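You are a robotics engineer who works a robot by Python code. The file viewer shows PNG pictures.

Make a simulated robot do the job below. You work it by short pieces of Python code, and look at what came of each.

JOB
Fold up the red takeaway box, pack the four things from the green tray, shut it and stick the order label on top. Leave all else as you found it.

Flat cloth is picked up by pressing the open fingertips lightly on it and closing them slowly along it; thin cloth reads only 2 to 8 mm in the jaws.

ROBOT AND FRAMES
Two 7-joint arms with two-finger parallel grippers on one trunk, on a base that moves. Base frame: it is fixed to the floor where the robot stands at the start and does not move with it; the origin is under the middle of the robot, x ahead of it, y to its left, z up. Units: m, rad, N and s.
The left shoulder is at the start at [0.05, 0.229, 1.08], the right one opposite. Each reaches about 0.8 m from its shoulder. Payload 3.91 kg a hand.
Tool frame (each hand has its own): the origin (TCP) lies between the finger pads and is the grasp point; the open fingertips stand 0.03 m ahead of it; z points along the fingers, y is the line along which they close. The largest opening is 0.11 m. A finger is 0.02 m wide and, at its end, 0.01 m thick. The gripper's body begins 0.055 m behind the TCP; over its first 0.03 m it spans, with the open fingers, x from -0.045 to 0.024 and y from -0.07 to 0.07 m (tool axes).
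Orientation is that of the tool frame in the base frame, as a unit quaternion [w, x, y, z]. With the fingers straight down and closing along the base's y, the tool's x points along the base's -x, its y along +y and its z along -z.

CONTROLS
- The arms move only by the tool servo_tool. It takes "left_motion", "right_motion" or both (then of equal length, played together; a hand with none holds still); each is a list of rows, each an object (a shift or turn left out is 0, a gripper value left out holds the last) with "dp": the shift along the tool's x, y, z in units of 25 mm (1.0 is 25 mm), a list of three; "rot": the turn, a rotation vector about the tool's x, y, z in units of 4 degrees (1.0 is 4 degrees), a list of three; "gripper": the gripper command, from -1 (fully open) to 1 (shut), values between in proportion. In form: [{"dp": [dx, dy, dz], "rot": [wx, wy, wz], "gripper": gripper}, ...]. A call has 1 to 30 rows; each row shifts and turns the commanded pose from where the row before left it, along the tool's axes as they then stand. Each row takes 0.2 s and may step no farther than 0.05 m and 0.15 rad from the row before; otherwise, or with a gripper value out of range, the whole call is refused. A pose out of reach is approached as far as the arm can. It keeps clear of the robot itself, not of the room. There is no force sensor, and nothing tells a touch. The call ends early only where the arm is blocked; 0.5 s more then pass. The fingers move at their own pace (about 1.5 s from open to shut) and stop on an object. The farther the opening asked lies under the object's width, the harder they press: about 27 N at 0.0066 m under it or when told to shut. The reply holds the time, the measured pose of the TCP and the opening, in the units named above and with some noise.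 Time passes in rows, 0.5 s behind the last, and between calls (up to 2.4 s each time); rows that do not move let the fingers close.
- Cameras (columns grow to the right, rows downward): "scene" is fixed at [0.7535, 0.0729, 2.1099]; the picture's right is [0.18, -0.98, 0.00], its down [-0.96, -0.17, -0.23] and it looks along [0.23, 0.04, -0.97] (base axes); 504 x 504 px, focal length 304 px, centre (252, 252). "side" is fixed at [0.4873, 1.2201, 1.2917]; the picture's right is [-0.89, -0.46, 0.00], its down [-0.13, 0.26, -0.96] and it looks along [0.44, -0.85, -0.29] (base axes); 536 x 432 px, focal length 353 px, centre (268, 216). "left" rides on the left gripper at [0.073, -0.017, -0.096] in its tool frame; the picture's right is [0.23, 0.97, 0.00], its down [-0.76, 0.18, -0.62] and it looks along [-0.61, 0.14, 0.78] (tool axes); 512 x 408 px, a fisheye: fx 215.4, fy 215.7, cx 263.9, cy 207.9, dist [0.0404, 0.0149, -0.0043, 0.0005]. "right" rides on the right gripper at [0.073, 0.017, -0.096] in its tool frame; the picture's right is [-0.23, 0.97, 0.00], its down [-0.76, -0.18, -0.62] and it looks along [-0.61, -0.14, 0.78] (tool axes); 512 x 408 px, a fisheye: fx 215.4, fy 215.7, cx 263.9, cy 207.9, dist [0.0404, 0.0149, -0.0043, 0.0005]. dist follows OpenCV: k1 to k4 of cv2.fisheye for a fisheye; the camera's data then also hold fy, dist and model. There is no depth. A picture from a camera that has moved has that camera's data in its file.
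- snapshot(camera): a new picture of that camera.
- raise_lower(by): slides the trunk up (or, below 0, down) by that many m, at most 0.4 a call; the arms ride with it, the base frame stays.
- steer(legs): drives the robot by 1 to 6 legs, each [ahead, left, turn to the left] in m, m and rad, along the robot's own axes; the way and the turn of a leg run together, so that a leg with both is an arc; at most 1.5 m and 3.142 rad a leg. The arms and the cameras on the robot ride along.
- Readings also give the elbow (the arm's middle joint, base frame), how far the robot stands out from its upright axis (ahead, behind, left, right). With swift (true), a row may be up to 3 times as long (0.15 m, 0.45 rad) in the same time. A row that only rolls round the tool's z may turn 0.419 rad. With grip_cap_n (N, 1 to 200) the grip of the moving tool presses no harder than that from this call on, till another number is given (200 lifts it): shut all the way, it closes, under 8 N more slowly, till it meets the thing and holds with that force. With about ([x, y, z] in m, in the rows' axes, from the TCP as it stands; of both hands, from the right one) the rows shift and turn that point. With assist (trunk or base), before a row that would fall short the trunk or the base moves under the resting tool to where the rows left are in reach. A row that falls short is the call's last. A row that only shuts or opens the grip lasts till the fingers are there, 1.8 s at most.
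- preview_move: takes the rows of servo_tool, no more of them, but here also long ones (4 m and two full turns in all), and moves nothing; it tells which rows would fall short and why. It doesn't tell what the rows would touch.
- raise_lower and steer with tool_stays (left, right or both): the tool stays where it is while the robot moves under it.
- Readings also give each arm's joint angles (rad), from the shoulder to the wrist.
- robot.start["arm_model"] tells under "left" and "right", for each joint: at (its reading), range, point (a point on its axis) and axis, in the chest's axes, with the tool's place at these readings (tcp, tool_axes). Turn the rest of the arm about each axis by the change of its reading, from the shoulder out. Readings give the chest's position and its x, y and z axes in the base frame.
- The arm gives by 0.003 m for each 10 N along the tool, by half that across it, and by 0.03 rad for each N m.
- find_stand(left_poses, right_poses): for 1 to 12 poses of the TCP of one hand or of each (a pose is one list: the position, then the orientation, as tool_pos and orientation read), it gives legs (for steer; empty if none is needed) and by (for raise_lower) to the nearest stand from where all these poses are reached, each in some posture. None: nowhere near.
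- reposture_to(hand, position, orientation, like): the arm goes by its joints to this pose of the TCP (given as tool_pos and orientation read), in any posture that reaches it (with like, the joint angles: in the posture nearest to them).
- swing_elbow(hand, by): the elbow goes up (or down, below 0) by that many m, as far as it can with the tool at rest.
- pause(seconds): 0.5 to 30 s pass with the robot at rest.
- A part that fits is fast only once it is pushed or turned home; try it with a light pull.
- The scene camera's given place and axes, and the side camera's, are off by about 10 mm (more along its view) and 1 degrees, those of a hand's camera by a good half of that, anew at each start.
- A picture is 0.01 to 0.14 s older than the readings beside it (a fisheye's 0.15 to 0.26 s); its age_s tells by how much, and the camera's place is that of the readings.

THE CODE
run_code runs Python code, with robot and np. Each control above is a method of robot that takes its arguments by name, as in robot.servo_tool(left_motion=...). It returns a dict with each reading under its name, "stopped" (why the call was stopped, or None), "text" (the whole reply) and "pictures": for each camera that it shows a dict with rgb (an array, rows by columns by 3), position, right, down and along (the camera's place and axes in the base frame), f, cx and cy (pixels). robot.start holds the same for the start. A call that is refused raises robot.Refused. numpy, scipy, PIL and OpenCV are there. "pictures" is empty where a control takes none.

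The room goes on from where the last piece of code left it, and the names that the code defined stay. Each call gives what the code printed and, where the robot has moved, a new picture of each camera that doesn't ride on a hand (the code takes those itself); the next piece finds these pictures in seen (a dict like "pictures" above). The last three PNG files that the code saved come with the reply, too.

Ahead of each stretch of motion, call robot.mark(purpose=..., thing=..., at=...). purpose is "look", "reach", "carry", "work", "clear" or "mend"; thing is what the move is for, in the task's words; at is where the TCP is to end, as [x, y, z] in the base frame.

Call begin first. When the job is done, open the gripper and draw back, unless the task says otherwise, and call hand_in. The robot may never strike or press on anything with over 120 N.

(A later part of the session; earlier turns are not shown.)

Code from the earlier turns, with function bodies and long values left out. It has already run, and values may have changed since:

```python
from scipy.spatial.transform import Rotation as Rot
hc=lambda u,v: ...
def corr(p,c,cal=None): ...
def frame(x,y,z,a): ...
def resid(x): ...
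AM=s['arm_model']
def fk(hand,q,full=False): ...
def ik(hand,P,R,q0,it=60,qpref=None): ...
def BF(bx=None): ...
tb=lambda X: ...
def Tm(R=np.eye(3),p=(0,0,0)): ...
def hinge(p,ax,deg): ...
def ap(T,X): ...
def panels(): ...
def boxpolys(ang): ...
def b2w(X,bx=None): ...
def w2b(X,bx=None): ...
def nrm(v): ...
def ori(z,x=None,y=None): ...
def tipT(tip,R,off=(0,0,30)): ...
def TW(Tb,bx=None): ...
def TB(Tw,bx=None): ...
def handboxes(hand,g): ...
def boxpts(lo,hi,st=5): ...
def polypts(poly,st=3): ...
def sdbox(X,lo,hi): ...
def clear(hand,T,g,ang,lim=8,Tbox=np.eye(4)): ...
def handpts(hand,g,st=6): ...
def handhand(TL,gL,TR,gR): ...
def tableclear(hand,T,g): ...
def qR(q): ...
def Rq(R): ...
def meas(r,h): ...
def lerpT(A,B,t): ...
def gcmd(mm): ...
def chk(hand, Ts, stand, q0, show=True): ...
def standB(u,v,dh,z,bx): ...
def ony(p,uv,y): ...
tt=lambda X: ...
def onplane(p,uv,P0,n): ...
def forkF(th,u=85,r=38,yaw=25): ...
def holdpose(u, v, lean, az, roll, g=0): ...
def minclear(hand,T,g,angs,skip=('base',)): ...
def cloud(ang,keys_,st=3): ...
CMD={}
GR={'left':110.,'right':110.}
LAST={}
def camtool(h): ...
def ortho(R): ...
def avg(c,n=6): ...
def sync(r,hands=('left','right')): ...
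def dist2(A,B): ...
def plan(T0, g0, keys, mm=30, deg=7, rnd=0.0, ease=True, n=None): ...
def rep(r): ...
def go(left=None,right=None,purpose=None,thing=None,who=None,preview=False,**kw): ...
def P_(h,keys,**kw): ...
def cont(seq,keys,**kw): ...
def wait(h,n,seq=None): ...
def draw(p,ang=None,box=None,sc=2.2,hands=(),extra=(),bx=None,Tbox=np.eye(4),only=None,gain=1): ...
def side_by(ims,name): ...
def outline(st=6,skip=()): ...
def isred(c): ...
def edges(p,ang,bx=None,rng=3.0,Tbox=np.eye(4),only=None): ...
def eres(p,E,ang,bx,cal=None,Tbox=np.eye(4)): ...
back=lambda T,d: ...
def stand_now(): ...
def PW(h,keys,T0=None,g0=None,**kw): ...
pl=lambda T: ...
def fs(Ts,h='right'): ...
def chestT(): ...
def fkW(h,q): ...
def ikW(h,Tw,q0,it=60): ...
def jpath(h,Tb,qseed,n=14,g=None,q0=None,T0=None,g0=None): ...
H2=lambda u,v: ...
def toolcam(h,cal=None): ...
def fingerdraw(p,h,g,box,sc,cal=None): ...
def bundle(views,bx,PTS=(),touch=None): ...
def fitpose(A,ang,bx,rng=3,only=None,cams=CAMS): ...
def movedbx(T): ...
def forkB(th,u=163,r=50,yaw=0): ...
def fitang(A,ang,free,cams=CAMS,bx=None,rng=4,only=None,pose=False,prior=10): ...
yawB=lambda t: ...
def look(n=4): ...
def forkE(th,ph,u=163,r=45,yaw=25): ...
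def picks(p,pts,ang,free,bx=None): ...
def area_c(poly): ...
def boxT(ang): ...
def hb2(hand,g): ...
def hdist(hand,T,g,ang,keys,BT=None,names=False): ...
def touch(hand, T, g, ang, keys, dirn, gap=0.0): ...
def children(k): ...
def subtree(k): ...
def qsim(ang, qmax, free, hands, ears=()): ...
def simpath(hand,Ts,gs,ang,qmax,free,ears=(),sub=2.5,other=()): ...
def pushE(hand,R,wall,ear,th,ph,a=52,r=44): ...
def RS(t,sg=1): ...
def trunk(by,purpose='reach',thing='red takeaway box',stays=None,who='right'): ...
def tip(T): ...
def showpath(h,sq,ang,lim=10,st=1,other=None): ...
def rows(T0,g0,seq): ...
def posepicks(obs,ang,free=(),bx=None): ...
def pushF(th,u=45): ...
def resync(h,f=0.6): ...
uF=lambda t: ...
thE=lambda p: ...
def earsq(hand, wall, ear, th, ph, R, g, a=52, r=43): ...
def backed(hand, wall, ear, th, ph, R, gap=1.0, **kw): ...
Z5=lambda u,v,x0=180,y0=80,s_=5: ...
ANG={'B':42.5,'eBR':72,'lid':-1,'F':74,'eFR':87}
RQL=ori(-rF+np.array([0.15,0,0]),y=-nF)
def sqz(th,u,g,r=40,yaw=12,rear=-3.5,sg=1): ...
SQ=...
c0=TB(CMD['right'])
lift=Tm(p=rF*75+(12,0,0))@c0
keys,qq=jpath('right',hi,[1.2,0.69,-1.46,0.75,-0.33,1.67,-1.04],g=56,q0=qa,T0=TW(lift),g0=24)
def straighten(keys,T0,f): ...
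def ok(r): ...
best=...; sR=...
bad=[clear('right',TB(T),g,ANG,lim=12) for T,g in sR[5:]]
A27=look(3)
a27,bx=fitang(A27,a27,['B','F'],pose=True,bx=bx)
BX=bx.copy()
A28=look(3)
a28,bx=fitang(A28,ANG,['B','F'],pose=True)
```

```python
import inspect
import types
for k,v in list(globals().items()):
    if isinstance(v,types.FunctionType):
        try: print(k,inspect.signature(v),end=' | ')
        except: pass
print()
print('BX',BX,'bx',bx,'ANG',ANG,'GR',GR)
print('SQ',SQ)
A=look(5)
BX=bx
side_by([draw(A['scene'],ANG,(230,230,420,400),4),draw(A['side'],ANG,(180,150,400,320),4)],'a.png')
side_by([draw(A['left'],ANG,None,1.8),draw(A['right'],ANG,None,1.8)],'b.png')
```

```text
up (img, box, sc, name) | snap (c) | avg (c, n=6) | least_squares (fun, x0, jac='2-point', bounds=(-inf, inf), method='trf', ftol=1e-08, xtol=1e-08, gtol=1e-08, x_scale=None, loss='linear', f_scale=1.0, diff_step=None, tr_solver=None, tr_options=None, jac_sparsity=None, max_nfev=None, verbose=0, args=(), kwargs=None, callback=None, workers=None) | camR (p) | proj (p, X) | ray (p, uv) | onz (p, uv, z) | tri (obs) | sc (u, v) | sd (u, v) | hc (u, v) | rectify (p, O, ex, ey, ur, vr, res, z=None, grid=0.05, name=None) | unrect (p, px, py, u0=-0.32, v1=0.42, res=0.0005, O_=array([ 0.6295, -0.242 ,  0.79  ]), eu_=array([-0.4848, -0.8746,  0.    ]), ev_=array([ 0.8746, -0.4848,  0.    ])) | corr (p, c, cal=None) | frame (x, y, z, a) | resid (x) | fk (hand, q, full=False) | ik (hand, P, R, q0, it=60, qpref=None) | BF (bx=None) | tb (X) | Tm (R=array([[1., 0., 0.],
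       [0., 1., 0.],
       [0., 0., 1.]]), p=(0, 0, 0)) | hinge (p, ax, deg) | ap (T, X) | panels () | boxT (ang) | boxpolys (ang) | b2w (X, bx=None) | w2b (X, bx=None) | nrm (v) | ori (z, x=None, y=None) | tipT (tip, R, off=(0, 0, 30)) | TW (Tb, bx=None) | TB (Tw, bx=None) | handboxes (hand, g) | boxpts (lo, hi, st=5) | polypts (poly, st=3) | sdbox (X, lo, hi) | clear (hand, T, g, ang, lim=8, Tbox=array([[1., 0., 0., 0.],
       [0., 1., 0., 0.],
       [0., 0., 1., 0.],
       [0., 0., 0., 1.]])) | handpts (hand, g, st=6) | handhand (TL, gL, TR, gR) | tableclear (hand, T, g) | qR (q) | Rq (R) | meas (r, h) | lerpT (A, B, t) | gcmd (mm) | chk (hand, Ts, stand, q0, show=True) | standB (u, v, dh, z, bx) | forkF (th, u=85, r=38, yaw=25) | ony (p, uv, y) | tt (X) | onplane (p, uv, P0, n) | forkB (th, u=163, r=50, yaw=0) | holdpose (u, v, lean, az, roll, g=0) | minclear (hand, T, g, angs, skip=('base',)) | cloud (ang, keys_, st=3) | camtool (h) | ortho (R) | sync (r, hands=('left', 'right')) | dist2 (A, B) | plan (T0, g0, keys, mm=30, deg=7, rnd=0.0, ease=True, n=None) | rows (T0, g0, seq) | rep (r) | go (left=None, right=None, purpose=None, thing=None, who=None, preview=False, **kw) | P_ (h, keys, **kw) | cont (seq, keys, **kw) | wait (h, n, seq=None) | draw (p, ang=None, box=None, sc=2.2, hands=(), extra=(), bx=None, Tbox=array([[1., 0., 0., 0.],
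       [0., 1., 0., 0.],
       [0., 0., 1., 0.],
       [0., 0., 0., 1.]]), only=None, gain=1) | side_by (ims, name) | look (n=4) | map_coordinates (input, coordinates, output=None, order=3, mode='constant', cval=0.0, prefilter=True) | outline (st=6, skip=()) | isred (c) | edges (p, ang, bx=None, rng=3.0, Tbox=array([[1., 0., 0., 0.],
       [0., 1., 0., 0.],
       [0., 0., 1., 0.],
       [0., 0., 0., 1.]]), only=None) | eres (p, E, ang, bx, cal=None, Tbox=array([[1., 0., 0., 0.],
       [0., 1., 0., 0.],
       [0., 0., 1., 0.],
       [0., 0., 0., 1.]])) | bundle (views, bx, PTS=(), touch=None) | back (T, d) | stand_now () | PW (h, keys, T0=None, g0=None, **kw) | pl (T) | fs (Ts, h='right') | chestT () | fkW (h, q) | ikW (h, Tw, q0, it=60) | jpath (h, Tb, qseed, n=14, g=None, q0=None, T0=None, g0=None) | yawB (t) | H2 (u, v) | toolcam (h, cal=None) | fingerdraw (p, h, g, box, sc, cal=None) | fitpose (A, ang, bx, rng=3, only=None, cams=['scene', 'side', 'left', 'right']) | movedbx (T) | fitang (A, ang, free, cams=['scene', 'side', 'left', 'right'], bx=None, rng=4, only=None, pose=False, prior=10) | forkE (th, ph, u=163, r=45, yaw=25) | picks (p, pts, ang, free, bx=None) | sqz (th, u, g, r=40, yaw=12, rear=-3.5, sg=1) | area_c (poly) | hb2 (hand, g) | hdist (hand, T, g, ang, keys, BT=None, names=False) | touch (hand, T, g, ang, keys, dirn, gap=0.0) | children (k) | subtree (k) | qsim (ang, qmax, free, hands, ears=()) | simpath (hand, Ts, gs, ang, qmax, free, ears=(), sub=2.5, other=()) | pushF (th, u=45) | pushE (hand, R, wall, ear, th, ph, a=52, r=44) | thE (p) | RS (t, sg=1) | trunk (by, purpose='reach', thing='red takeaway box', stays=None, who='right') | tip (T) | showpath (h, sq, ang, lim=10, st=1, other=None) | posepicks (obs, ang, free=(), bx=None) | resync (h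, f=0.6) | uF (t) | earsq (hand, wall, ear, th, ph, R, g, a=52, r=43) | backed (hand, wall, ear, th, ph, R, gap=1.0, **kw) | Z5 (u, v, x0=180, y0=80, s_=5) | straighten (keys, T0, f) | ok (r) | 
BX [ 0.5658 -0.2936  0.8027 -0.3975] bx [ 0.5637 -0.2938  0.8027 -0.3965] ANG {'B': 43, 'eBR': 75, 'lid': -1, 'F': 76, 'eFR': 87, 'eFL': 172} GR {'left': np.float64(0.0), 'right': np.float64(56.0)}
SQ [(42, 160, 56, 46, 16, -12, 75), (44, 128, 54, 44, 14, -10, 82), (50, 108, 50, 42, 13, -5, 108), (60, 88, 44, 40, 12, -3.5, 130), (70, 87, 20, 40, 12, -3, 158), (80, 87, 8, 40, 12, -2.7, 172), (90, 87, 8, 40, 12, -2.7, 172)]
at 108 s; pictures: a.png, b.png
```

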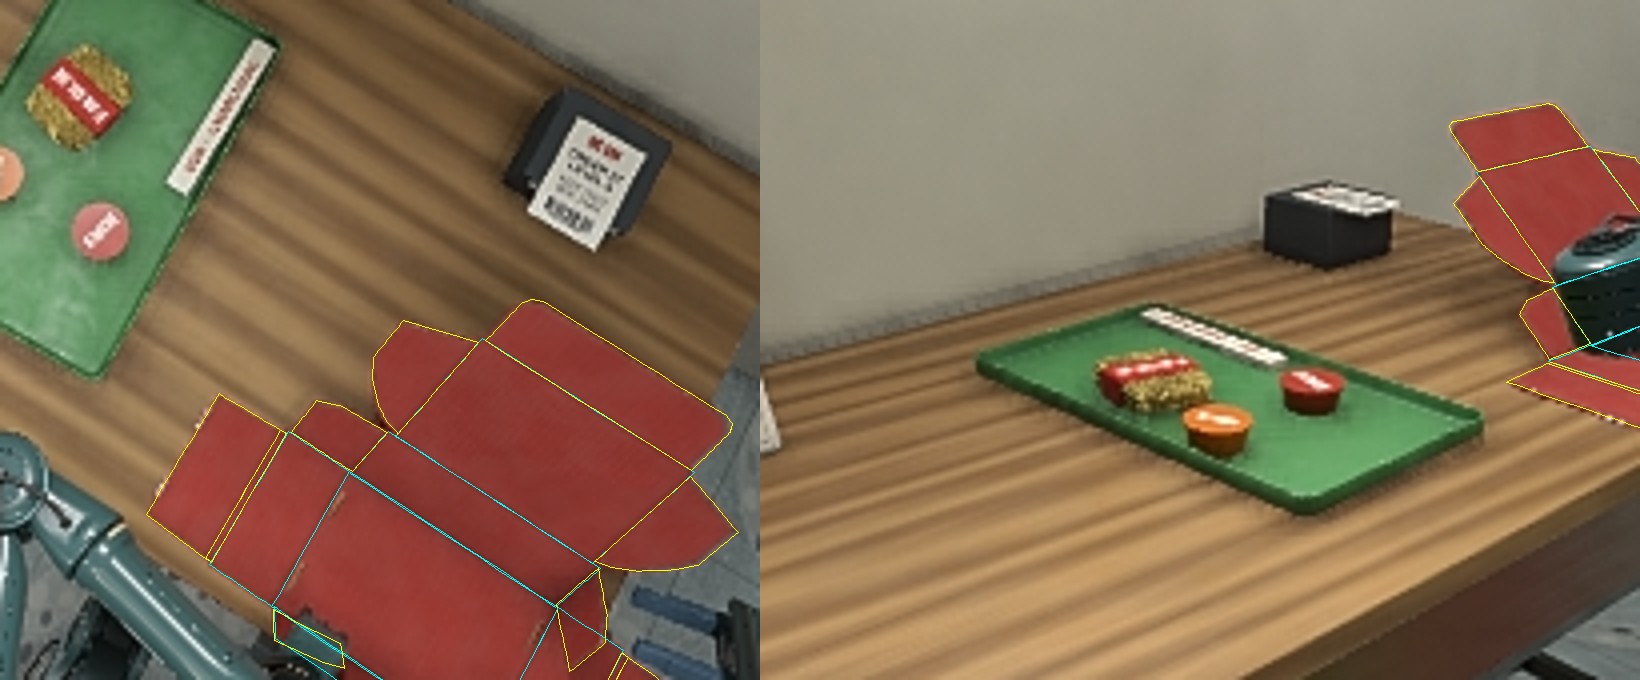

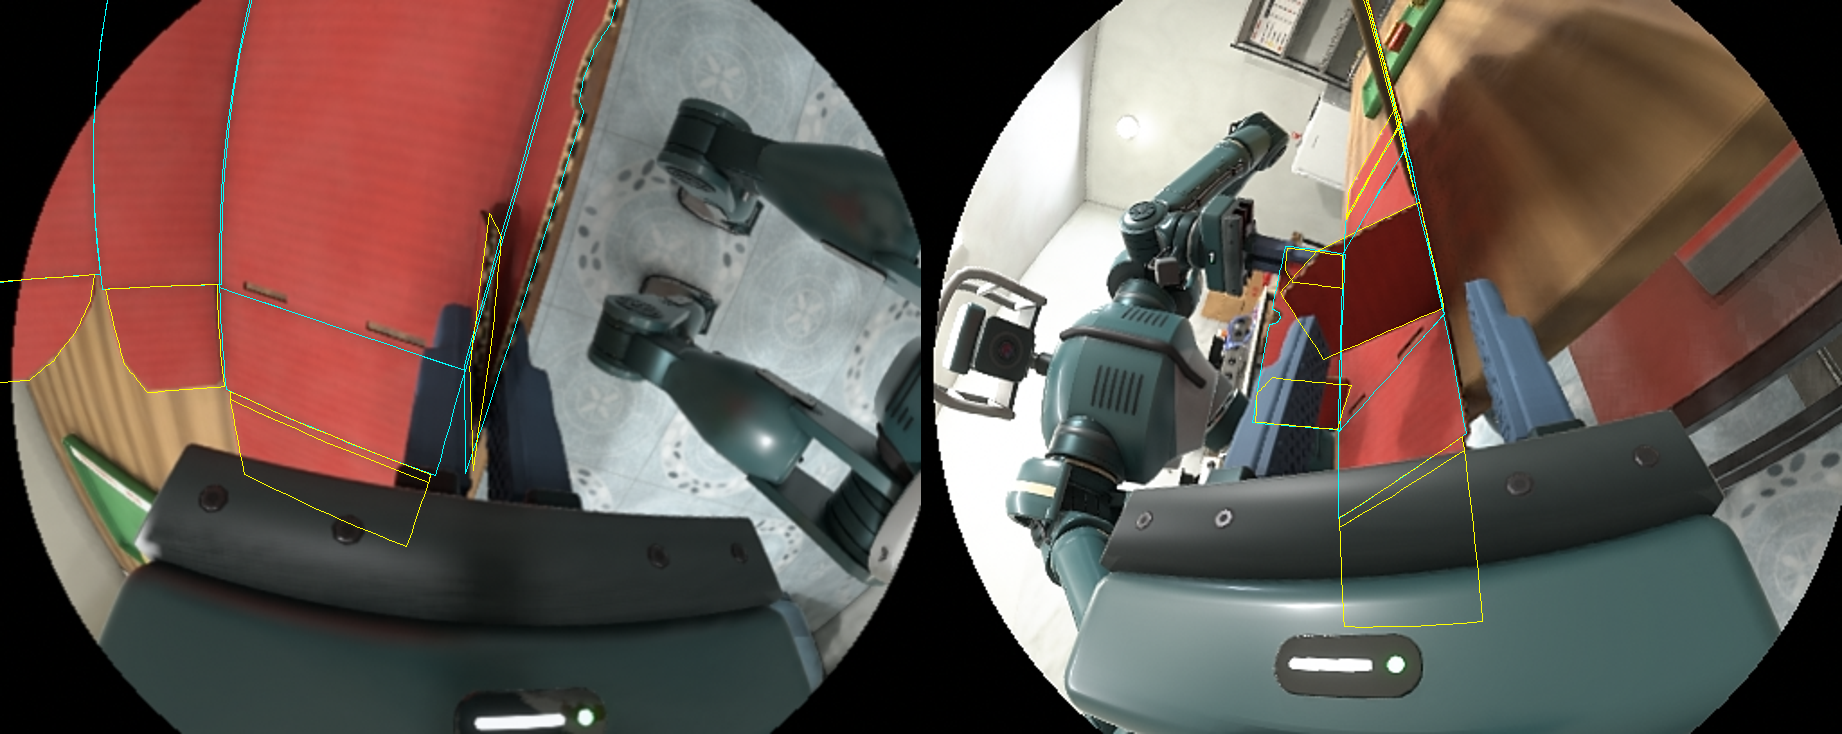

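```python
import dis
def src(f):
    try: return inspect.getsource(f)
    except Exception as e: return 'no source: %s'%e
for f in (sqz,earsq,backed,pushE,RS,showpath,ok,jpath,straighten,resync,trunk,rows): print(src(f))
for (th,u,g,r,yaw,rear,ph) in SQ:
    T=sqz(th,u,g,r,yaw,rear); a=dict(ANG,B=th,eBR=ph)
    print(th,np.round(T[:3,3]),np.round(tip(T)),'z',np.round(T[:3,2],2),'x',np.round(T[:3,0],2),clear('right',T,g,a,10),'tab',tableclear('right',T,g),'hh',handhand(TB(CMD['left']),8,T,g))
keys=[(sqz(th,u,g,r,yaw,rear),g) for (th,u,g,r,yaw,rear,ph) in SQ]
sq=P_('right',keys,mm=14,deg=4.5)
r=go(right=sq,preview=True)
```

```text
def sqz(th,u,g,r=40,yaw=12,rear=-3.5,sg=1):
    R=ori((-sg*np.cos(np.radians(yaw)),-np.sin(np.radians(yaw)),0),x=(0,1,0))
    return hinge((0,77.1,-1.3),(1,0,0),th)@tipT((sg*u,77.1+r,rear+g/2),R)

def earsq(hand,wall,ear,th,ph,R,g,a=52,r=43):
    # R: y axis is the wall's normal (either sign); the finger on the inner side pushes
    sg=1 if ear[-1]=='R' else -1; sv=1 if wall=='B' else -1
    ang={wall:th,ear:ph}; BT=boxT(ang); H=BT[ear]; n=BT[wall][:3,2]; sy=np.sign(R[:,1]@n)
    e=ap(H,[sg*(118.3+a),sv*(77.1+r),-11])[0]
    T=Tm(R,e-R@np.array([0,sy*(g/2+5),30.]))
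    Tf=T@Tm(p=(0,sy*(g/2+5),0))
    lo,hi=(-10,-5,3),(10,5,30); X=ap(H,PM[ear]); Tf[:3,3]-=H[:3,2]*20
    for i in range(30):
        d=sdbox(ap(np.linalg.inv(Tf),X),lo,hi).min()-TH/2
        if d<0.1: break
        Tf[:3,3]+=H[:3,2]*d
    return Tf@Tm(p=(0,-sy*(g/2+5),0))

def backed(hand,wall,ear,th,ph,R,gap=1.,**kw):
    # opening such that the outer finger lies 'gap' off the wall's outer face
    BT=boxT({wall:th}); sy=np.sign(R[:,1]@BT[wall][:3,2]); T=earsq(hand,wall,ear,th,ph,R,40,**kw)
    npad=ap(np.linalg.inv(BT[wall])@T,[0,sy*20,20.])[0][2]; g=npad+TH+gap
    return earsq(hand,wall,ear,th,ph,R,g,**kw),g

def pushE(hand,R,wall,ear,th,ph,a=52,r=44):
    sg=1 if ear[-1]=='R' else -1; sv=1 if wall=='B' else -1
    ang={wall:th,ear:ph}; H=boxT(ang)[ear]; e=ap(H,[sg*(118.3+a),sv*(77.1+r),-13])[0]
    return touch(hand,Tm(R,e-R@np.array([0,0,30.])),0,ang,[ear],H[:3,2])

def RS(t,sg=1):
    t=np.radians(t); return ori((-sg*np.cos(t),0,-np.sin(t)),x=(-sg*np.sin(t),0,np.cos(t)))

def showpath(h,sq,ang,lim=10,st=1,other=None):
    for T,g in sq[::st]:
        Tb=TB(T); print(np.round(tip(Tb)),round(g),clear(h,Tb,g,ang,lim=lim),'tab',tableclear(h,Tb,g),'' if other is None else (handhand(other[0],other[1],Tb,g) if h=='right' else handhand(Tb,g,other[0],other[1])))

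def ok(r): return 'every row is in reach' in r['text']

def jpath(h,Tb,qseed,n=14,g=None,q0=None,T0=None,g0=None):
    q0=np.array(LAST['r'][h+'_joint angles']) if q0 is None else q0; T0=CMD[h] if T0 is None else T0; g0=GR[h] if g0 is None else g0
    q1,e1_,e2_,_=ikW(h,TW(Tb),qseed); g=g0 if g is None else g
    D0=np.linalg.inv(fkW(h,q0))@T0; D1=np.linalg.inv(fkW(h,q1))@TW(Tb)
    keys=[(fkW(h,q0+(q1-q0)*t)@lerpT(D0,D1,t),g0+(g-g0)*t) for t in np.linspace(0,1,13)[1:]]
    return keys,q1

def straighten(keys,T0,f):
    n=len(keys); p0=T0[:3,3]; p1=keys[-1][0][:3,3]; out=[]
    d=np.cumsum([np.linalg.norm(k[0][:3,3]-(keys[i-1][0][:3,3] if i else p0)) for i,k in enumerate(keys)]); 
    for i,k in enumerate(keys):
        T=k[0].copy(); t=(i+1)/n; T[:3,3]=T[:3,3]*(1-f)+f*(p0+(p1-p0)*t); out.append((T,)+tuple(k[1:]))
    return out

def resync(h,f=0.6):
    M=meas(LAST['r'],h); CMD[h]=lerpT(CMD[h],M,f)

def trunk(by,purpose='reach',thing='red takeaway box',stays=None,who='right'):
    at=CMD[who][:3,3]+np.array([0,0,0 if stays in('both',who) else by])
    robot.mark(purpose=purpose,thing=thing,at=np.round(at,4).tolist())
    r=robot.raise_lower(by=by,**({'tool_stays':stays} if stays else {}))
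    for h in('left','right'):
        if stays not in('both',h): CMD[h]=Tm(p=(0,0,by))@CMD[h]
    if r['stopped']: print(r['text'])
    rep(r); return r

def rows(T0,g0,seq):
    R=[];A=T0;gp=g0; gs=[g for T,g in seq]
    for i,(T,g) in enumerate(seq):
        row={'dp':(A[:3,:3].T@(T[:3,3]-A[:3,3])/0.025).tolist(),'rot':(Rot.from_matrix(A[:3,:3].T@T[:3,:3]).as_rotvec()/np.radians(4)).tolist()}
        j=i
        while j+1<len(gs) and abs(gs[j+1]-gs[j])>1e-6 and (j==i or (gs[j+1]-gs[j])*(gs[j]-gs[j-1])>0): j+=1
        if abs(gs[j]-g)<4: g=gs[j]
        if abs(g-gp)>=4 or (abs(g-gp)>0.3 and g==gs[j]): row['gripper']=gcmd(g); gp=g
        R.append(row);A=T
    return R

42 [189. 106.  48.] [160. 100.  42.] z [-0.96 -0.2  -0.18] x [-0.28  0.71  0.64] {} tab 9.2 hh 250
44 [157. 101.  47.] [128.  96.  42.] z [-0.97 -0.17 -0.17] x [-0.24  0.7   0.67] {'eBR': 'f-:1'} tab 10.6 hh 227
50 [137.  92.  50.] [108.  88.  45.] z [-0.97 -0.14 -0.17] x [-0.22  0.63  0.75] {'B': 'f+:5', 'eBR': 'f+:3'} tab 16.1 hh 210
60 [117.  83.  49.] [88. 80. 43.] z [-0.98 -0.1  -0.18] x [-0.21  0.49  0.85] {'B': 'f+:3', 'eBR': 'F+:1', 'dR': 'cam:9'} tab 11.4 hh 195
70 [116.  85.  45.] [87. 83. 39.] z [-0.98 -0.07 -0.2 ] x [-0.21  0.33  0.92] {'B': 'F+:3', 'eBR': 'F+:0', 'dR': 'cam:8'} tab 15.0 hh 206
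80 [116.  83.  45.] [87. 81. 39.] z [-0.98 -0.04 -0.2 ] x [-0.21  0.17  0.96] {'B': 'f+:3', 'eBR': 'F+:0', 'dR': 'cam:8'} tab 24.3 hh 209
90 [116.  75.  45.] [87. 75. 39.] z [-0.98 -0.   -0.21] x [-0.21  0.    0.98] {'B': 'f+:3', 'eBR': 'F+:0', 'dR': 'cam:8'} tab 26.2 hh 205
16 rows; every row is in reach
at 108 s; pictures: scene, side
```

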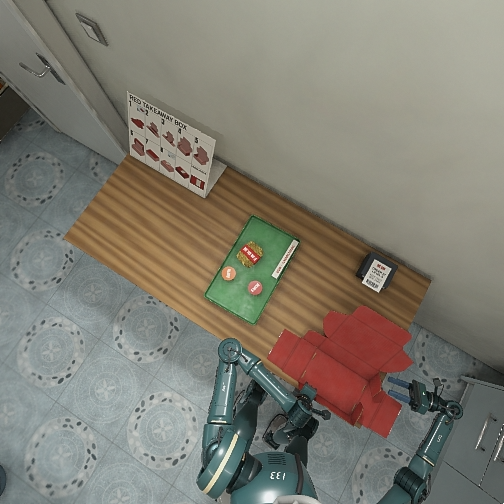

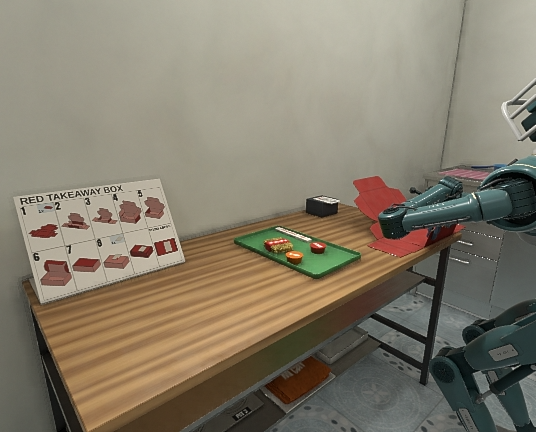

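```python
keys=[(sqz(th,u,g,r,yaw,rear),g if g>8 else 0) for (th,u,g,r,yaw,rear,ph) in SQ]
keys[5]=(keys[5][0],0,0.8)
sq=P_('right',keys,mm=14,deg=4.5); sq=wait('right',1,sq)
print([round(g) for T,g in sq])
r=go(right=sq,purpose='work',thing='red takeaway box',grip_cap_n=22)
ANG.update(B=90,eBR=172)
A=look(4)
side_by([draw(A['scene'],ANG,(250,290,440,460),4),draw(A['side'],ANG,(320,140,490,290),4.5)],'a.png')
side_by([draw(A['left'],ANG,None,1.8),draw(A['right'],ANG,None,1.8)],'b.png')
```

```text
[56, 56, 55, 54, 51, 49, 46, 42, 32, 21, 14, 7, 0, 0, 0, 0, 0]
t=112.1 stopped: None chest [0.1945, -0.0883, 1.0728]
left tcpB [-90.2 -89.9  61.1] err [-0.7  0.1  1.4] 0.5deg open 7.6 [ 1.16  0.5  -1.3   2.31 -2.07  1.74  0.1 ]
right tcpB [117.1  73.5  44. ] err [ 0.7 -1.  -0.9] 0.5deg open 6.4 [ 0.56  0.63 -0.46  1.37 -1.05  1.37 -1.4 ]
at 112 s; pictures: scene, side, a.png, b.png
```

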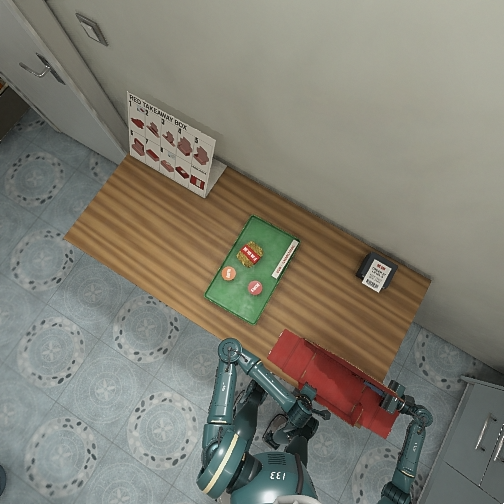

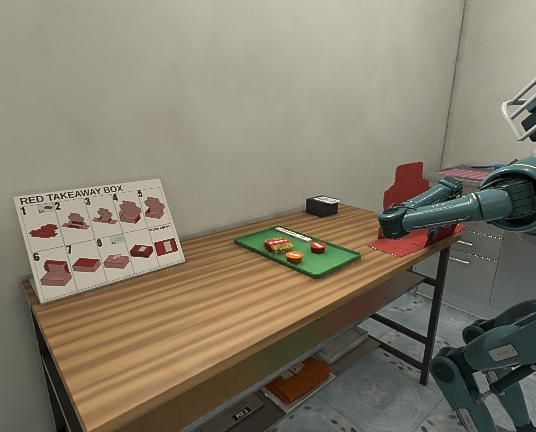

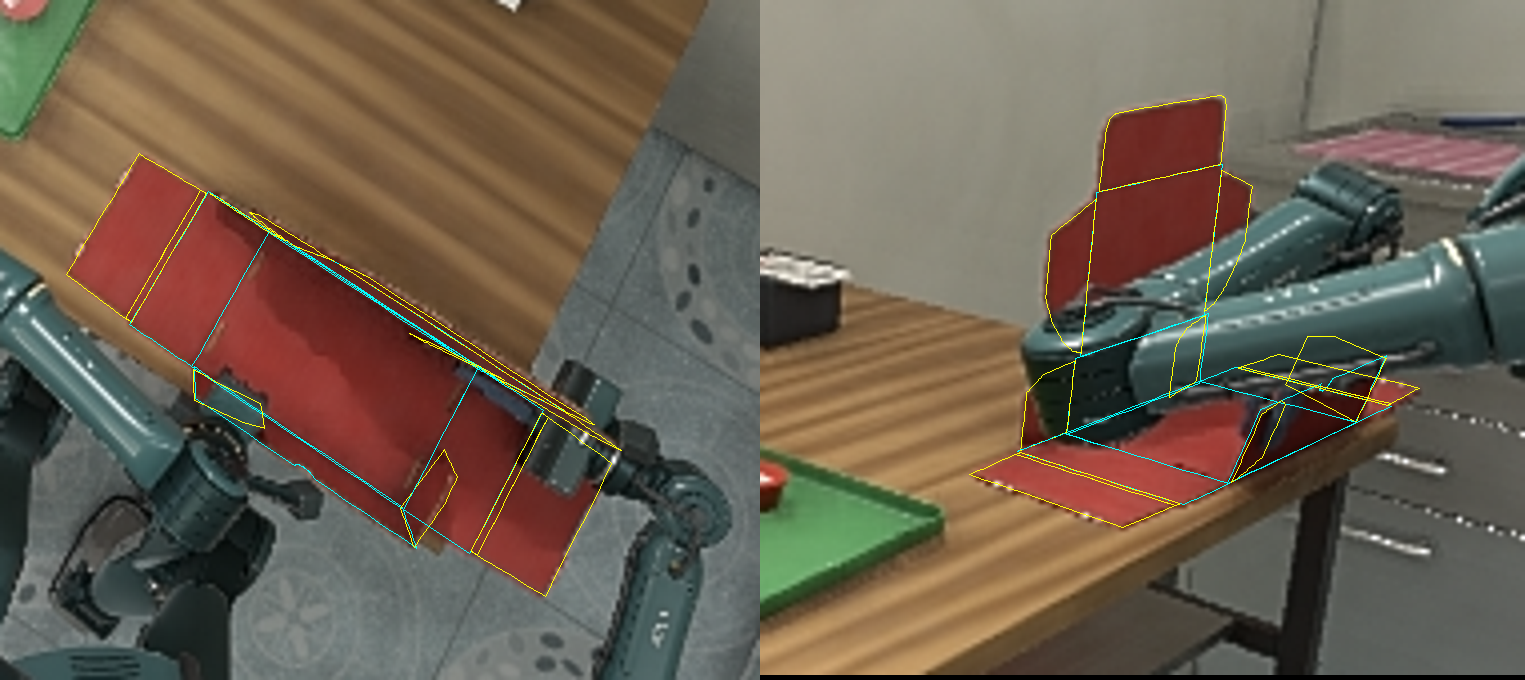

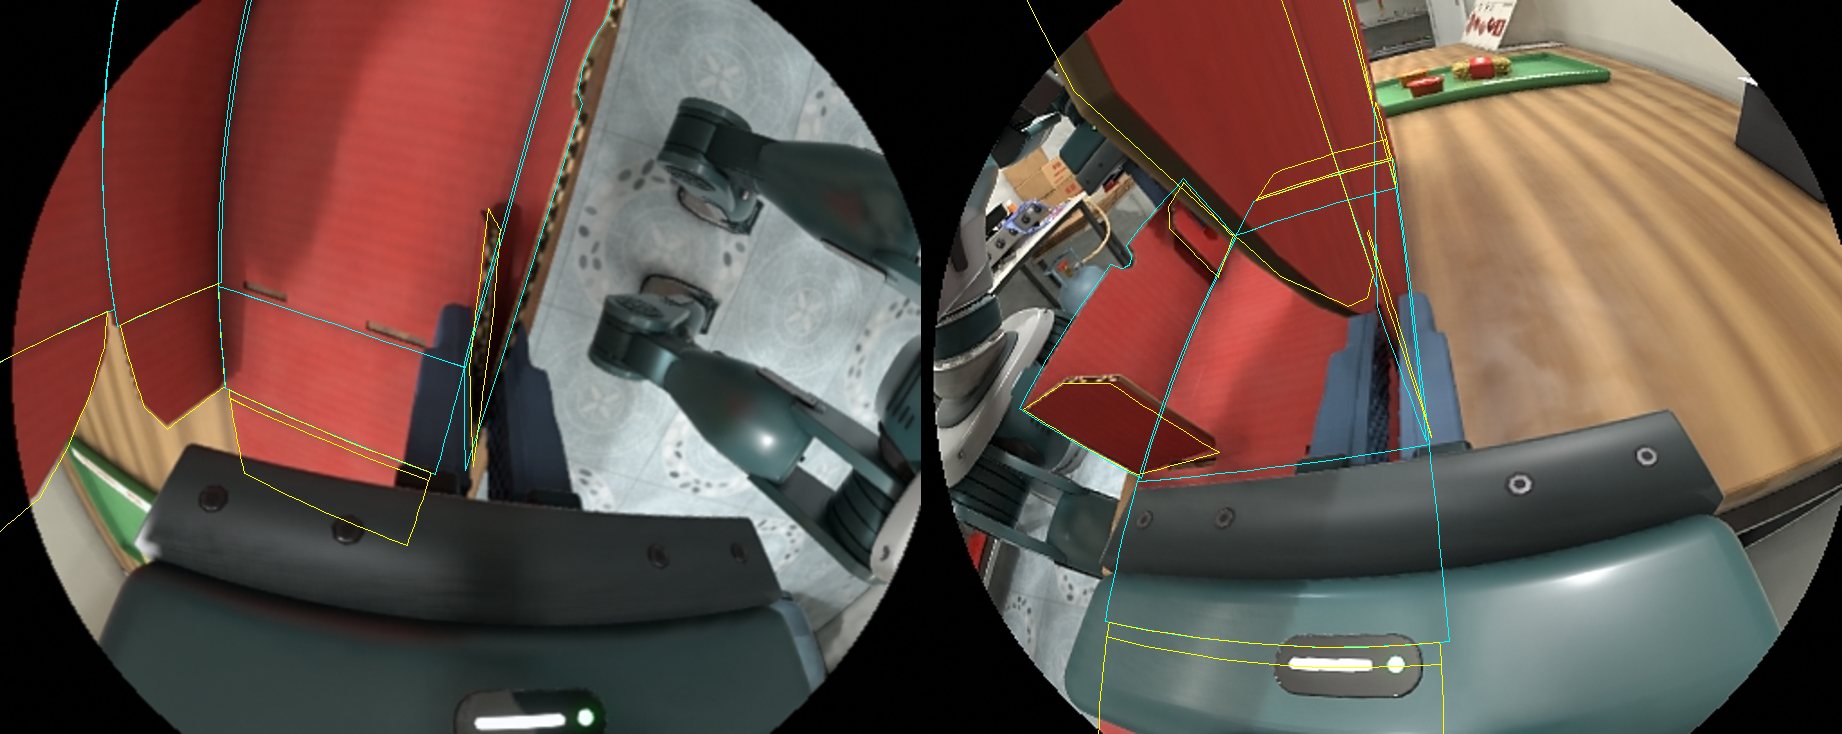

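```python
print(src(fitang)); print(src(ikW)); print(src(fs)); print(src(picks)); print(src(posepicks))
res=fitang(A,ANG,['B','lid','F','eFR','eBL','dL','dR','tuck'],pose=True); print(res)
print('RQL',np.round(RQL,2)); print(np.round(TB(CMD['left']),2))
print('shoulder L',np.round(w2b(chestT()[:3,3]+chestT()[:3,:3]@np.array([0.05,0.229,0]))), 'chest',np.round(w2b(chestT()[:3,3])))
for n,p in dict(trayFR=(0.725,0.058,.82),trayBR=(1.115,-0.078,.82),trayFL=(0.807,0.289,.82),red=(0.89,0.085,.83),prn=(1.03,-0.41,.87)).items(): print(n,np.round(w2b(p)))
print(np.round(AM['left']['range'],2))
```

```text
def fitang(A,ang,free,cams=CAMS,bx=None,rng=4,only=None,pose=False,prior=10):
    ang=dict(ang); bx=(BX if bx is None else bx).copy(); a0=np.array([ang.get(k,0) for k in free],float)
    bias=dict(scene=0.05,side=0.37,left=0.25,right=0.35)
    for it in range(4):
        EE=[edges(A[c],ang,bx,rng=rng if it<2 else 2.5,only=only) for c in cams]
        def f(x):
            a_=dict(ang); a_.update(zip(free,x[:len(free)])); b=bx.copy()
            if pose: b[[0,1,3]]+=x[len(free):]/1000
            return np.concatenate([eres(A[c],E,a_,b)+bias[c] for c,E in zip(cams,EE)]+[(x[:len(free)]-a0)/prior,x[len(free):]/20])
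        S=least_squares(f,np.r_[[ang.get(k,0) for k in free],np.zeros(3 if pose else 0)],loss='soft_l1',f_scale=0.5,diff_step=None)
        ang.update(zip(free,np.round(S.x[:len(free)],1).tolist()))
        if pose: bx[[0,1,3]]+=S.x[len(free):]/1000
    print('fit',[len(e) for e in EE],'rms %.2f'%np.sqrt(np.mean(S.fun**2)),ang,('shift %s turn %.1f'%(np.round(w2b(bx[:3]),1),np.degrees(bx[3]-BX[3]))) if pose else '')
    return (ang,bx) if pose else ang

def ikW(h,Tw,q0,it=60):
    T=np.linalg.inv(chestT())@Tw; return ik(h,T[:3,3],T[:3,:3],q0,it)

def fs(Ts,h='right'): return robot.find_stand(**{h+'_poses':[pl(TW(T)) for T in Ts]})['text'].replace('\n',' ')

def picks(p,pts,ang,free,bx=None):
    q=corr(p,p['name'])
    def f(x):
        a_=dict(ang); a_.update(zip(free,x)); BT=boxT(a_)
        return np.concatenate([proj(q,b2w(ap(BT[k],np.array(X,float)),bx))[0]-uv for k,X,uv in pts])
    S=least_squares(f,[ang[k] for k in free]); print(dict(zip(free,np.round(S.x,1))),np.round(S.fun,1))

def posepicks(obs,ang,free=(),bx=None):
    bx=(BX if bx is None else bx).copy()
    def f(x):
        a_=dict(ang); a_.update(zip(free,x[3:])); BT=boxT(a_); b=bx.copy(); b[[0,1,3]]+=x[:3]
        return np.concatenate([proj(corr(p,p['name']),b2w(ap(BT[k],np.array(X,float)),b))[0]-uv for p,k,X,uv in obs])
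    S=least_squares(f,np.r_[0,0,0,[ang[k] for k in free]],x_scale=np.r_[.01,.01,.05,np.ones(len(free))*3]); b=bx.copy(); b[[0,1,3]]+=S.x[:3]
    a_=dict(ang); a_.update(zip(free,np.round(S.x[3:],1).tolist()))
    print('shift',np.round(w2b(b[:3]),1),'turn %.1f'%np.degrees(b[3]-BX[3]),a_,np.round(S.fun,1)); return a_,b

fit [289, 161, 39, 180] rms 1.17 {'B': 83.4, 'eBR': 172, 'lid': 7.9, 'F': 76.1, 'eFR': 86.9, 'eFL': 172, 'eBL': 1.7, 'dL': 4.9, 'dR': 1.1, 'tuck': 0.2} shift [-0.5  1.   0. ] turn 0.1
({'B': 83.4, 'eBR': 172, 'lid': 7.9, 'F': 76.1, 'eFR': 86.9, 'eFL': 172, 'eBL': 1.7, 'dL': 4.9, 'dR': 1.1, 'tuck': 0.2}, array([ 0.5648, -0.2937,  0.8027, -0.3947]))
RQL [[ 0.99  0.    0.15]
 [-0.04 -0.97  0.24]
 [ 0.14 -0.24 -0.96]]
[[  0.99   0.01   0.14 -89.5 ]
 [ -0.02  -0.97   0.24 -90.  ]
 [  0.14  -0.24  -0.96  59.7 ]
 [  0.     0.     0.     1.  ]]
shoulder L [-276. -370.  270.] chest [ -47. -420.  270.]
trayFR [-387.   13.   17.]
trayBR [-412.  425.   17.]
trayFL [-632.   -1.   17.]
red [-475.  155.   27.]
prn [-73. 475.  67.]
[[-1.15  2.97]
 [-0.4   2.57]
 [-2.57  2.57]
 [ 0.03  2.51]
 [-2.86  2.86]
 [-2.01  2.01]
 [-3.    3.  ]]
at 112 s; pictures: none, as the robot has not moved
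```

```python
a2,b2=res
side_by([draw(A['left'],ANG,(0,120,180,290),4.5,gain=1.3),draw(A['left'],a2,(0,120,180,290),4.5,bx=b2,gain=1.3)],'a.png')
side_by([draw(A['side'],ANG,(355,150,455,265),7,gain=1.3),draw(A['side'],a2,(355,150,455,265),7,bx=b2,gain=1.3)],'b.png')
a3,b3=fitang(A,ANG,['B','lid','F','eFR'],pose=True,cams=['scene','side','left'])
a4,b4=fitang(A,ANG,['B','F','eFR'],pose=True,only=['B','eBL','oL','iL','sL','oR','iR','sR','base','F','eFR'])
```

```text
fit [294, 157, 45] rms 1.35 {'B': 85.2, 'eBR': 172, 'lid': 6.4, 'F': 73.4, 'eFR': 90.1, 'eFL': 172} shift [0.2 4.7 0. ] turn 1.1
fit [182, 65, 34, 126] rms 1.20 {'B': 84.2, 'eBR': 172, 'lid': -1, 'F': 76.2, 'eFR': 95.8, 'eFL': 172} shift [-1.   0.8  0. ] turn -0.3
at 112 s; pictures: a.png, b.png
```

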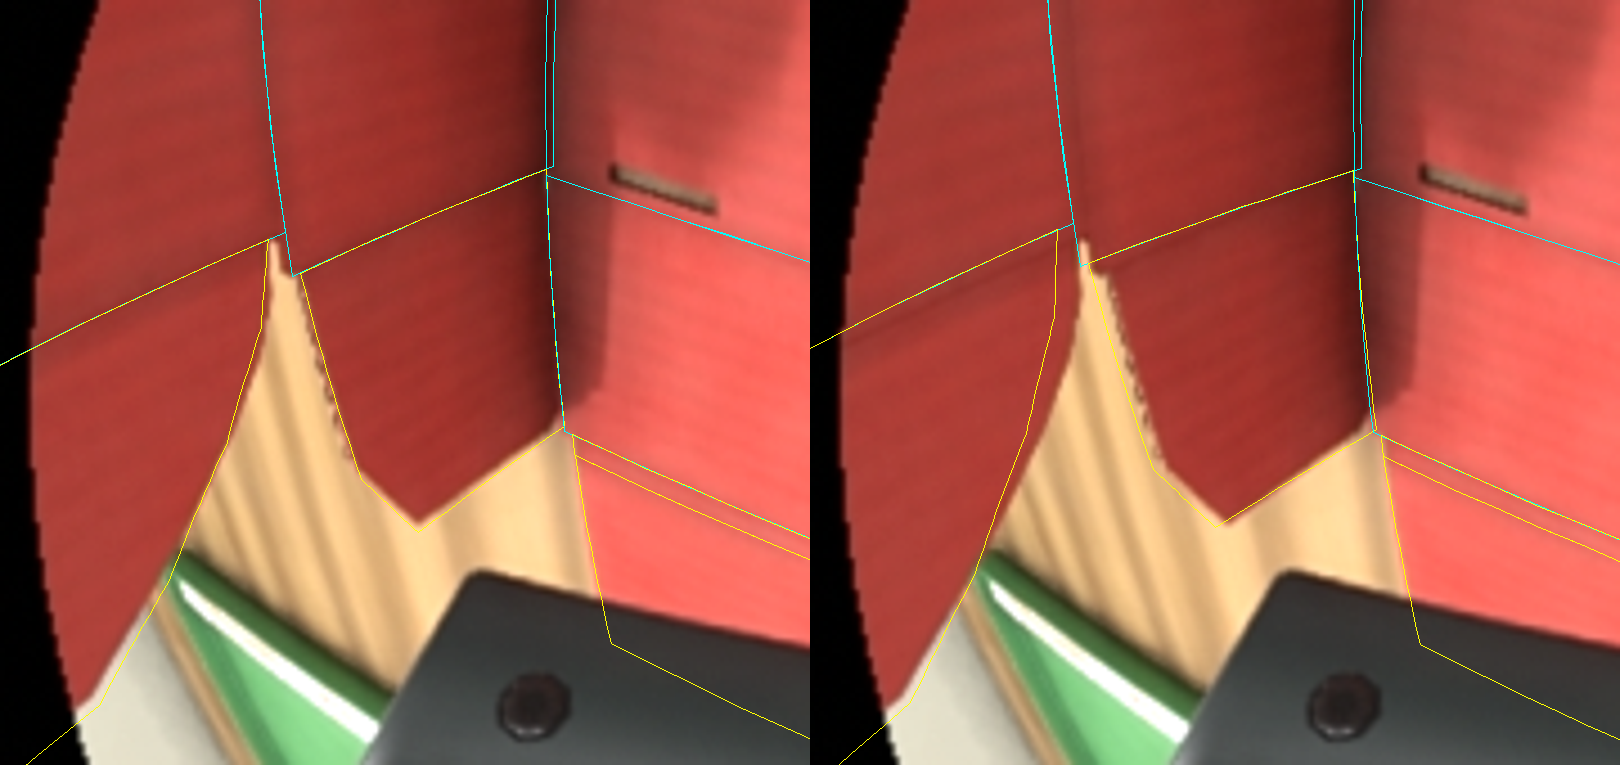

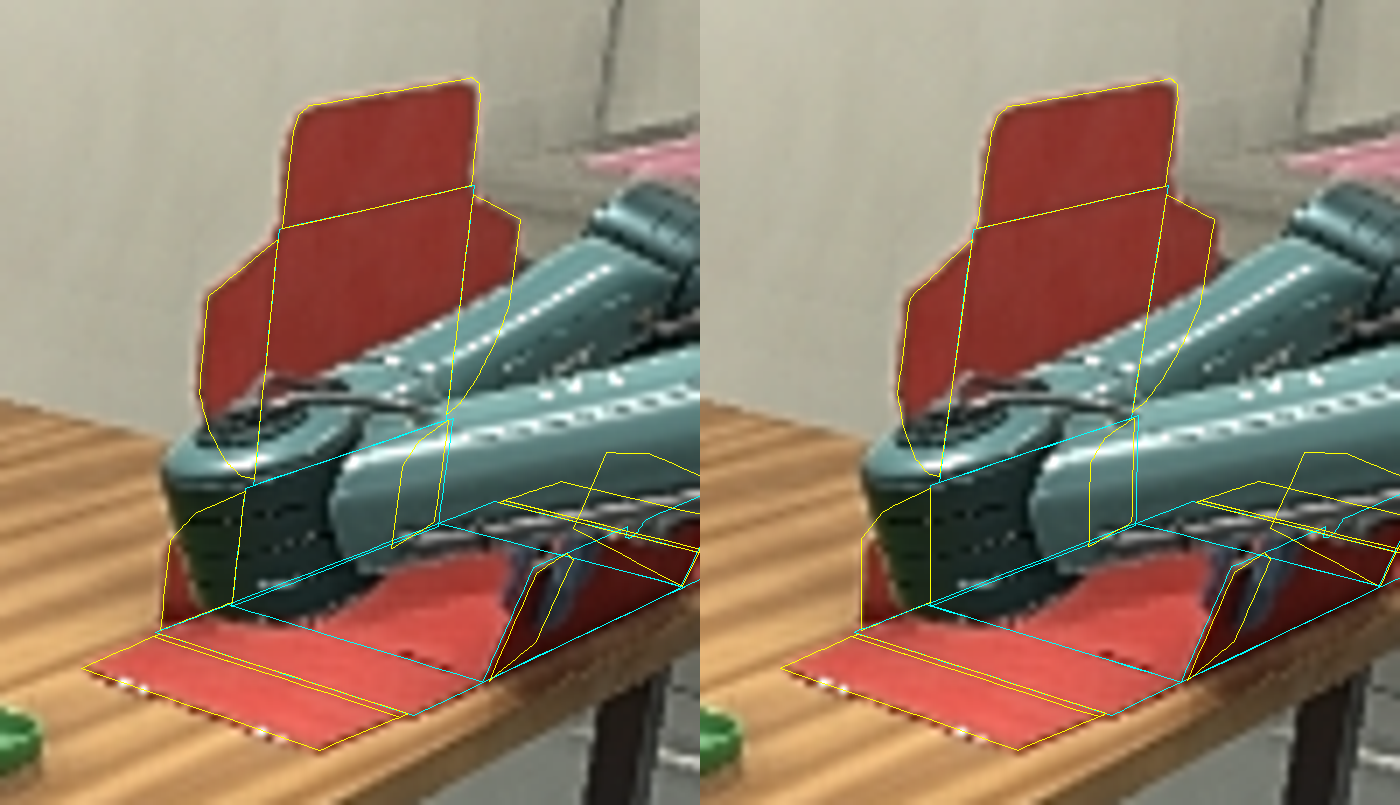

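```python
ANG.update(B=89.5,lid=-0.5,F=76)
FK=[]
for ph in (160,145,130,115,100,88):
    T,g=backed('left','F','eFL',76,ph,RQL,gap=1.5); FK.append((T,g,ph))
    print(ph,np.round(tip(T)),round(g),clear('left',T,g,dict(ANG,eFL=ph),8),'tab',tableclear('left',T,g))
# sweep poses
def RL(tilt,yaw=0):
    R=ori((np.cos(np.radians(tilt)),0,-np.sin(np.radians(tilt))),x=(0,0,1))
    return Rot.from_euler('z',yaw,degrees=True).as_matrix()@R
print(np.round(sqz(90,87,8,40,12,-2.7,-1),2))
st=stand_now(); print(st)
Tq=sqz(90,87,8,40,12,-2.7,-1)
for seed in ([1.16,.5,-1.3,2.31,-2.07,1.74,.1],[0.5,0.6,0.4,1.4,1.0,1.4,1.4],[0.5,0.6,-0.4,1.4,-1.0,1.4,-1.4],[0.8,0.5,-0.5,1.6,-1.5,1.2,1.2],[0.8,0.5,-0.5,1.6,1.5,-1.2,-1.5]):
    q,e1,e2,pts=ikW('left',TW(Tq),seed); print(np.round(q,2),round(e1,3),round(e2,3),'elb',np.round(w2b(ap(chestT(),pts[3])[0])),'wr',np.round(w2b(ap(chestT(),pts[5])[0])))
```

```text
160 [-72. -79.  43.] 24 {'F': 'f+:4', 'eFL': 'f-:2'} tab 37.5
145 [-82. -73.  44.] 37 {'F': 'F+:4', 'eFL': 'f-:3'} tab 37.5
130 [-94. -68.  45.] 45 {'F': 'F+:4', 'eFL': 'f-:3'} tab 37.4
115 [-107.  -66.   46.] 50 {'F': 'f+:4', 'eFL': 'f+:2'} tab 37.4
100 [-121.  -65.   46.] 51 {'F': 'f+:4', 'eFL': 'f-:3'} tab 37.4
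88 [-131.  -66.   46.] 49 {'F': 'f+:5', 'eFL': 'f-:3'} tab 37.4
[[   0.21    0.      0.98 -116.34]
 [   0.     -1.     -0.     74.5 ]
 [   0.98    0.     -0.21   44.94]
 [   0.      0.      0.      1.  ]]
(0.1945, -0.0883, np.float64(-0.3975911123824626), 1.0728)
[ 0.73  0.64 -0.86  1.46 -0.91  1.03 -1.41] 0.0 0.0 elb [-450. -188.   88.] wr [-302.   74.   84.]
[ 0.61  0.53 -0.61  1.46 -1.13  1.16 -1.31] 0.0 0.0 elb [-422. -200.   55.] wr [-302.   74.   84.]
[ 0.64  0.56 -0.67  1.46 -1.08  1.13 -1.33] 0.0 0.0 elb [-430. -197.   63.] wr [-302.   74.   84.]
[ 0.59  0.5  -0.57  1.46 -1.17  1.19 -1.3 ] 0.0 0.0 elb [-416. -202.   49.] wr [-302.   74.   84.]
[ 0.47  0.2  -0.14  1.46  1.58 -1.52 -2.98] 0.0 1.385 elb [-334. -215.    7.] wr [-302.   74.   85.]
at 112 s; pictures: none, as the robot has not moved
```

```python
print('elbow now',np.round(w2b(LAST['r']['left_elbow'])) if 'left_elbow' in LAST['r'] else list(LAST['r']))
def SL(u,g,rear,r=41,yaw=13): return sqz(90,u,g,r,yaw,rear,-1)
K1=[(FK[0][0],24),(FK[1][0],37),(FK[2][0],45),(FK[3][0],50),(FK[4][0],51),(FK[5][0],50)]
s1=P_('left',K1,mm=13)
K2=[(tipT((-165,-60,52),lerpT(Tm(RQL),Tm(RL(16)),0.3)[:3,:3]),44),(tipT((-212,10,54),lerpT(Tm(RQL),Tm(RL(16)),0.78)[:3,:3]),24),(tipT((-212,92,46),RL(16)),12),(SL(170,12,-32,42,15),12)]
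sA=plan(CMD['left'],GR['left'],[(TW(k[0]),k[1],0.42) for k in K1]+[(TW(k[0]),k[1]) for k in K2],mm=30,deg=7.5,rnd=0.7)
showpath('left',sA,dict(ANG,eFL=87),lim=14)
q=np.array(LAST['r']['left_joint angles'])
for T,g in sA[::3]+sA[-1:]:
    q,e1,e2,pts=ikW('left',T,q); print(np.round(q,2),round(e1,3),'elb',np.round(w2b(ap(chestT(),pts[3])[0])),'wr',np.round(w2b(ap(chestT(),pts[5])[0])))
r=go(left=sA,preview=True)
```

```text
elbow now [-406. -109.  162.]
[-84. -82.  32.] 3 {'F': 'f+:-0'} tab 29.6 
[-81. -81.  35.] 8 {'F': 'f+:1'} tab 31.7 
[-77. -80.  38.] 15 {'F': 'f+:2'} tab 34.1 
[-74. -79.  41.] 22 {'F': 'f+:4'} tab 36.3 
[-76. -77.  43.] 28 {'F': 'f+:4'} tab 37.4 
[-81. -74.  44.] 35 {'F': 'f+:4'} tab 37.4 
[-88. -70.  45.] 41 {'F': 'f+:4'} tab 37.4 
[-99. -67.  45.] 47 {'F': 'f+:4', 'eFL': 'F+:5'} tab 37.4 
[-111.  -66.   46.] 50 {'F': 'f+:4', 'eFL': 'f-:-4'} tab 37.4 
[-123.  -66.   46.] 51 {'F': 'F+:4', 'eFL': 'f-:-4'} tab 37.4 
[-135.  -65.   46.] 49 {'F': 'f+:8', 'eFL': 'f-:6'} tab 38.0 
[-148.  -63.   48.] 47 {} tab 39.8 
[-160.  -60.   51.] 45 {} tab 42.0 
[-171.  -50.   52.] 41 {} tab 43.2 
[-181.  -35.   52.] 37 {} tab 43.4 
[-192.  -19.   52.] 32 {} tab 44.0 
[-203.   -3.   53.] 28 {} tab 44.9 
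[-211.   17.   53.] 23 {} tab 44.7 
[-212.   44.   51.] 19 {} tab 42.4 
[-212.   72.   48.] 15 {} tab 38.5 
[-201.   92.   45.] 12 {'eBL': 'f+:8'} tab 29.6 
[-181.   99.   42.] 12 {'eBL': 'f+:7'} tab 25.2 
[-170.  102.   41.] 12 {'eBL': 'F+:5'} tab 23.3 
[ 1.61  0.51 -1.71  2.3  -1.9   1.37  0.26] 0.0 elb [-411.  -90.  278.] wr [-116. -135.  243.]
[ 1.69  0.48 -1.75  2.28 -1.85  1.32  0.26] 0.0 elb [-400.  -87.  300.] wr [-107. -132.  252.]
[ 1.69  0.54 -1.74  2.28 -1.83  1.32  0.2 ] 0.0 elb [-417.  -94.  299.] wr [-121. -123.  256.]
[ 1.65  0.68 -1.71  2.33 -1.84  1.34  0.1 ] 0.0 elb [-455. -117.  289.] wr [-156. -118.  257.]
[ 1.39  1.06 -1.48  2.35 -1.73  1.11 -0.29] 0.0 elb [-536. -202.  242.] wr [-254.  -99.  246.]
[ 1.12  1.22 -1.29  2.07 -1.19  0.88 -0.97] 0.0 elb [-561. -255.  221.] wr [-352.  -39.  202.]
[ 0.93  1.07 -1.12  1.63 -0.73  1.04 -1.47] 0.0 elb [-539. -232.  179.] wr [-412.   38.  141.]
[ 0.92  0.81 -1.06  1.29 -0.66  1.17 -1.58] 0.0 elb [-488. -183.  141.] wr [-394.   99.  100.]
[ 0.91  0.78 -1.04  1.28 -0.69  1.16 -1.56] 0.0 elb [-481. -180.  135.] wr [-383.  102.   98.]
23 rows; every row is in reach
at 112 s; pictures: scene, side
```

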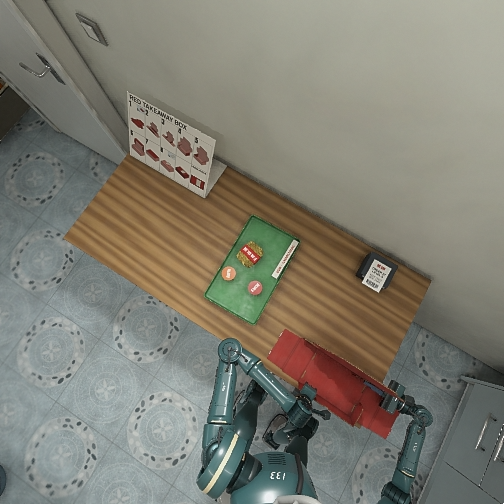

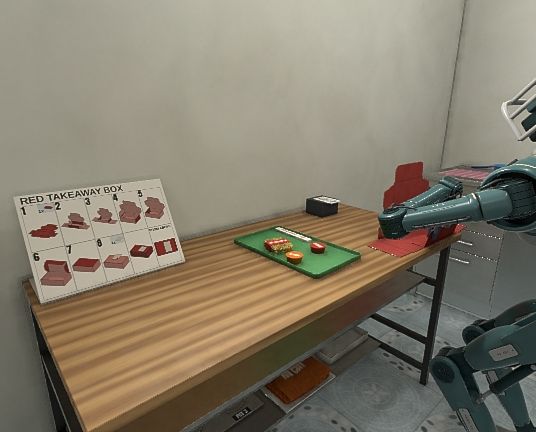

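```python
T145,g145=backed('left','F','eFL',76,143,RQL,gap=2,a=47,r=38)
K1=[(T145,g145+1),(FK[2][0],46),(FK[3][0],51),(FK[4][0],51),(FK[5][0],50)]
T0=CMD['left']@Tm(p=(0,-1.2e-3,0))
sA=[(T0,15.)]+plan(T0,15,[(TW(k[0]),k[1],0.42) for k in K1]+[(TW(k[0]),k[1]) for k in K2],mm=30,deg=7.5,rnd=0.7)
showpath('left',sA[:10],dict(ANG,eFL=87),lim=14)
r=go(left=sA,preview=True)
if ok(r):
    r=go(left=sA[:9],purpose='clear',thing='red takeaway box',grip_cap_n=22) if False else None
    r=go(left=sA,purpose='reach',thing='red takeaway box',grip_cap_n=22)
    print('elbow',np.round(w2b(r['left_elbow'])))
    ANG.update(eFL=87,F=74)
    A=look(4)
    side_by([draw(A['scene'],ANG,(230,290,440,460),4),draw(A['side'],ANG,(290,140,490,290),4.5)],'a.png')
    side_by([draw(A['left'],ANG,None,1.8),draw(A['right'],ANG,None,1.8)],'b.png')
```

```text
[-85. -82.  31.] 15 {'F': 'f+:5'} tab 27.0 
[-85. -80.  32.] 18 {'F': 'f+:5'} tab 27.8 
[-86. -78.  34.] 23 {'F': 'f+:5'} tab 29.1 
[-87. -75.  37.] 30 {'F': 'f+:5'} tab 30.7 
[-88. -72.  39.] 36 {'F': 'f+:5'} tab 32.7 
[-92. -70.  43.] 43 {'F': 'f+:5', 'eFL': 'F+:11'} tab 35.6 
[-100.  -67.   45.] 48 {'F': 'f+:5', 'eFL': 'F+:4'} tab 37.2 
[-112.  -66.   46.] 51 {'F': 'f+:5', 'eFL': 'f-:-4'} tab 37.3 
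[-124.  -66.   46.] 51 {'F': 'f+:4', 'eFL': 'f-:-4'} tab 37.4 
[-136.  -65.   47.] 49 {'F': 'f+:9', 'eFL': 'f-:7'} tab 38.1 
22 rows; every row is in reach
t=117.0 stopped: None chest [0.1946, -0.0881, 1.0728]
left tcpB [-209.9  104.8   50.2] err [-10.9   3.    1.7] 0.7deg open 12.1 [ 0.8   0.73 -0.81  1.26 -0.85  1.25 -1.5 ]
right tcpB [124.9  74.1  44.4] err [ 8.5 -0.4 -0.5] 0.2deg open 6.5 [ 0.55  0.64 -0.44  1.37 -1.04  1.38 -1.41]
elbow [-471. -185.  110.]
at 117 s; pictures: scene, side, a.png, b.png
```

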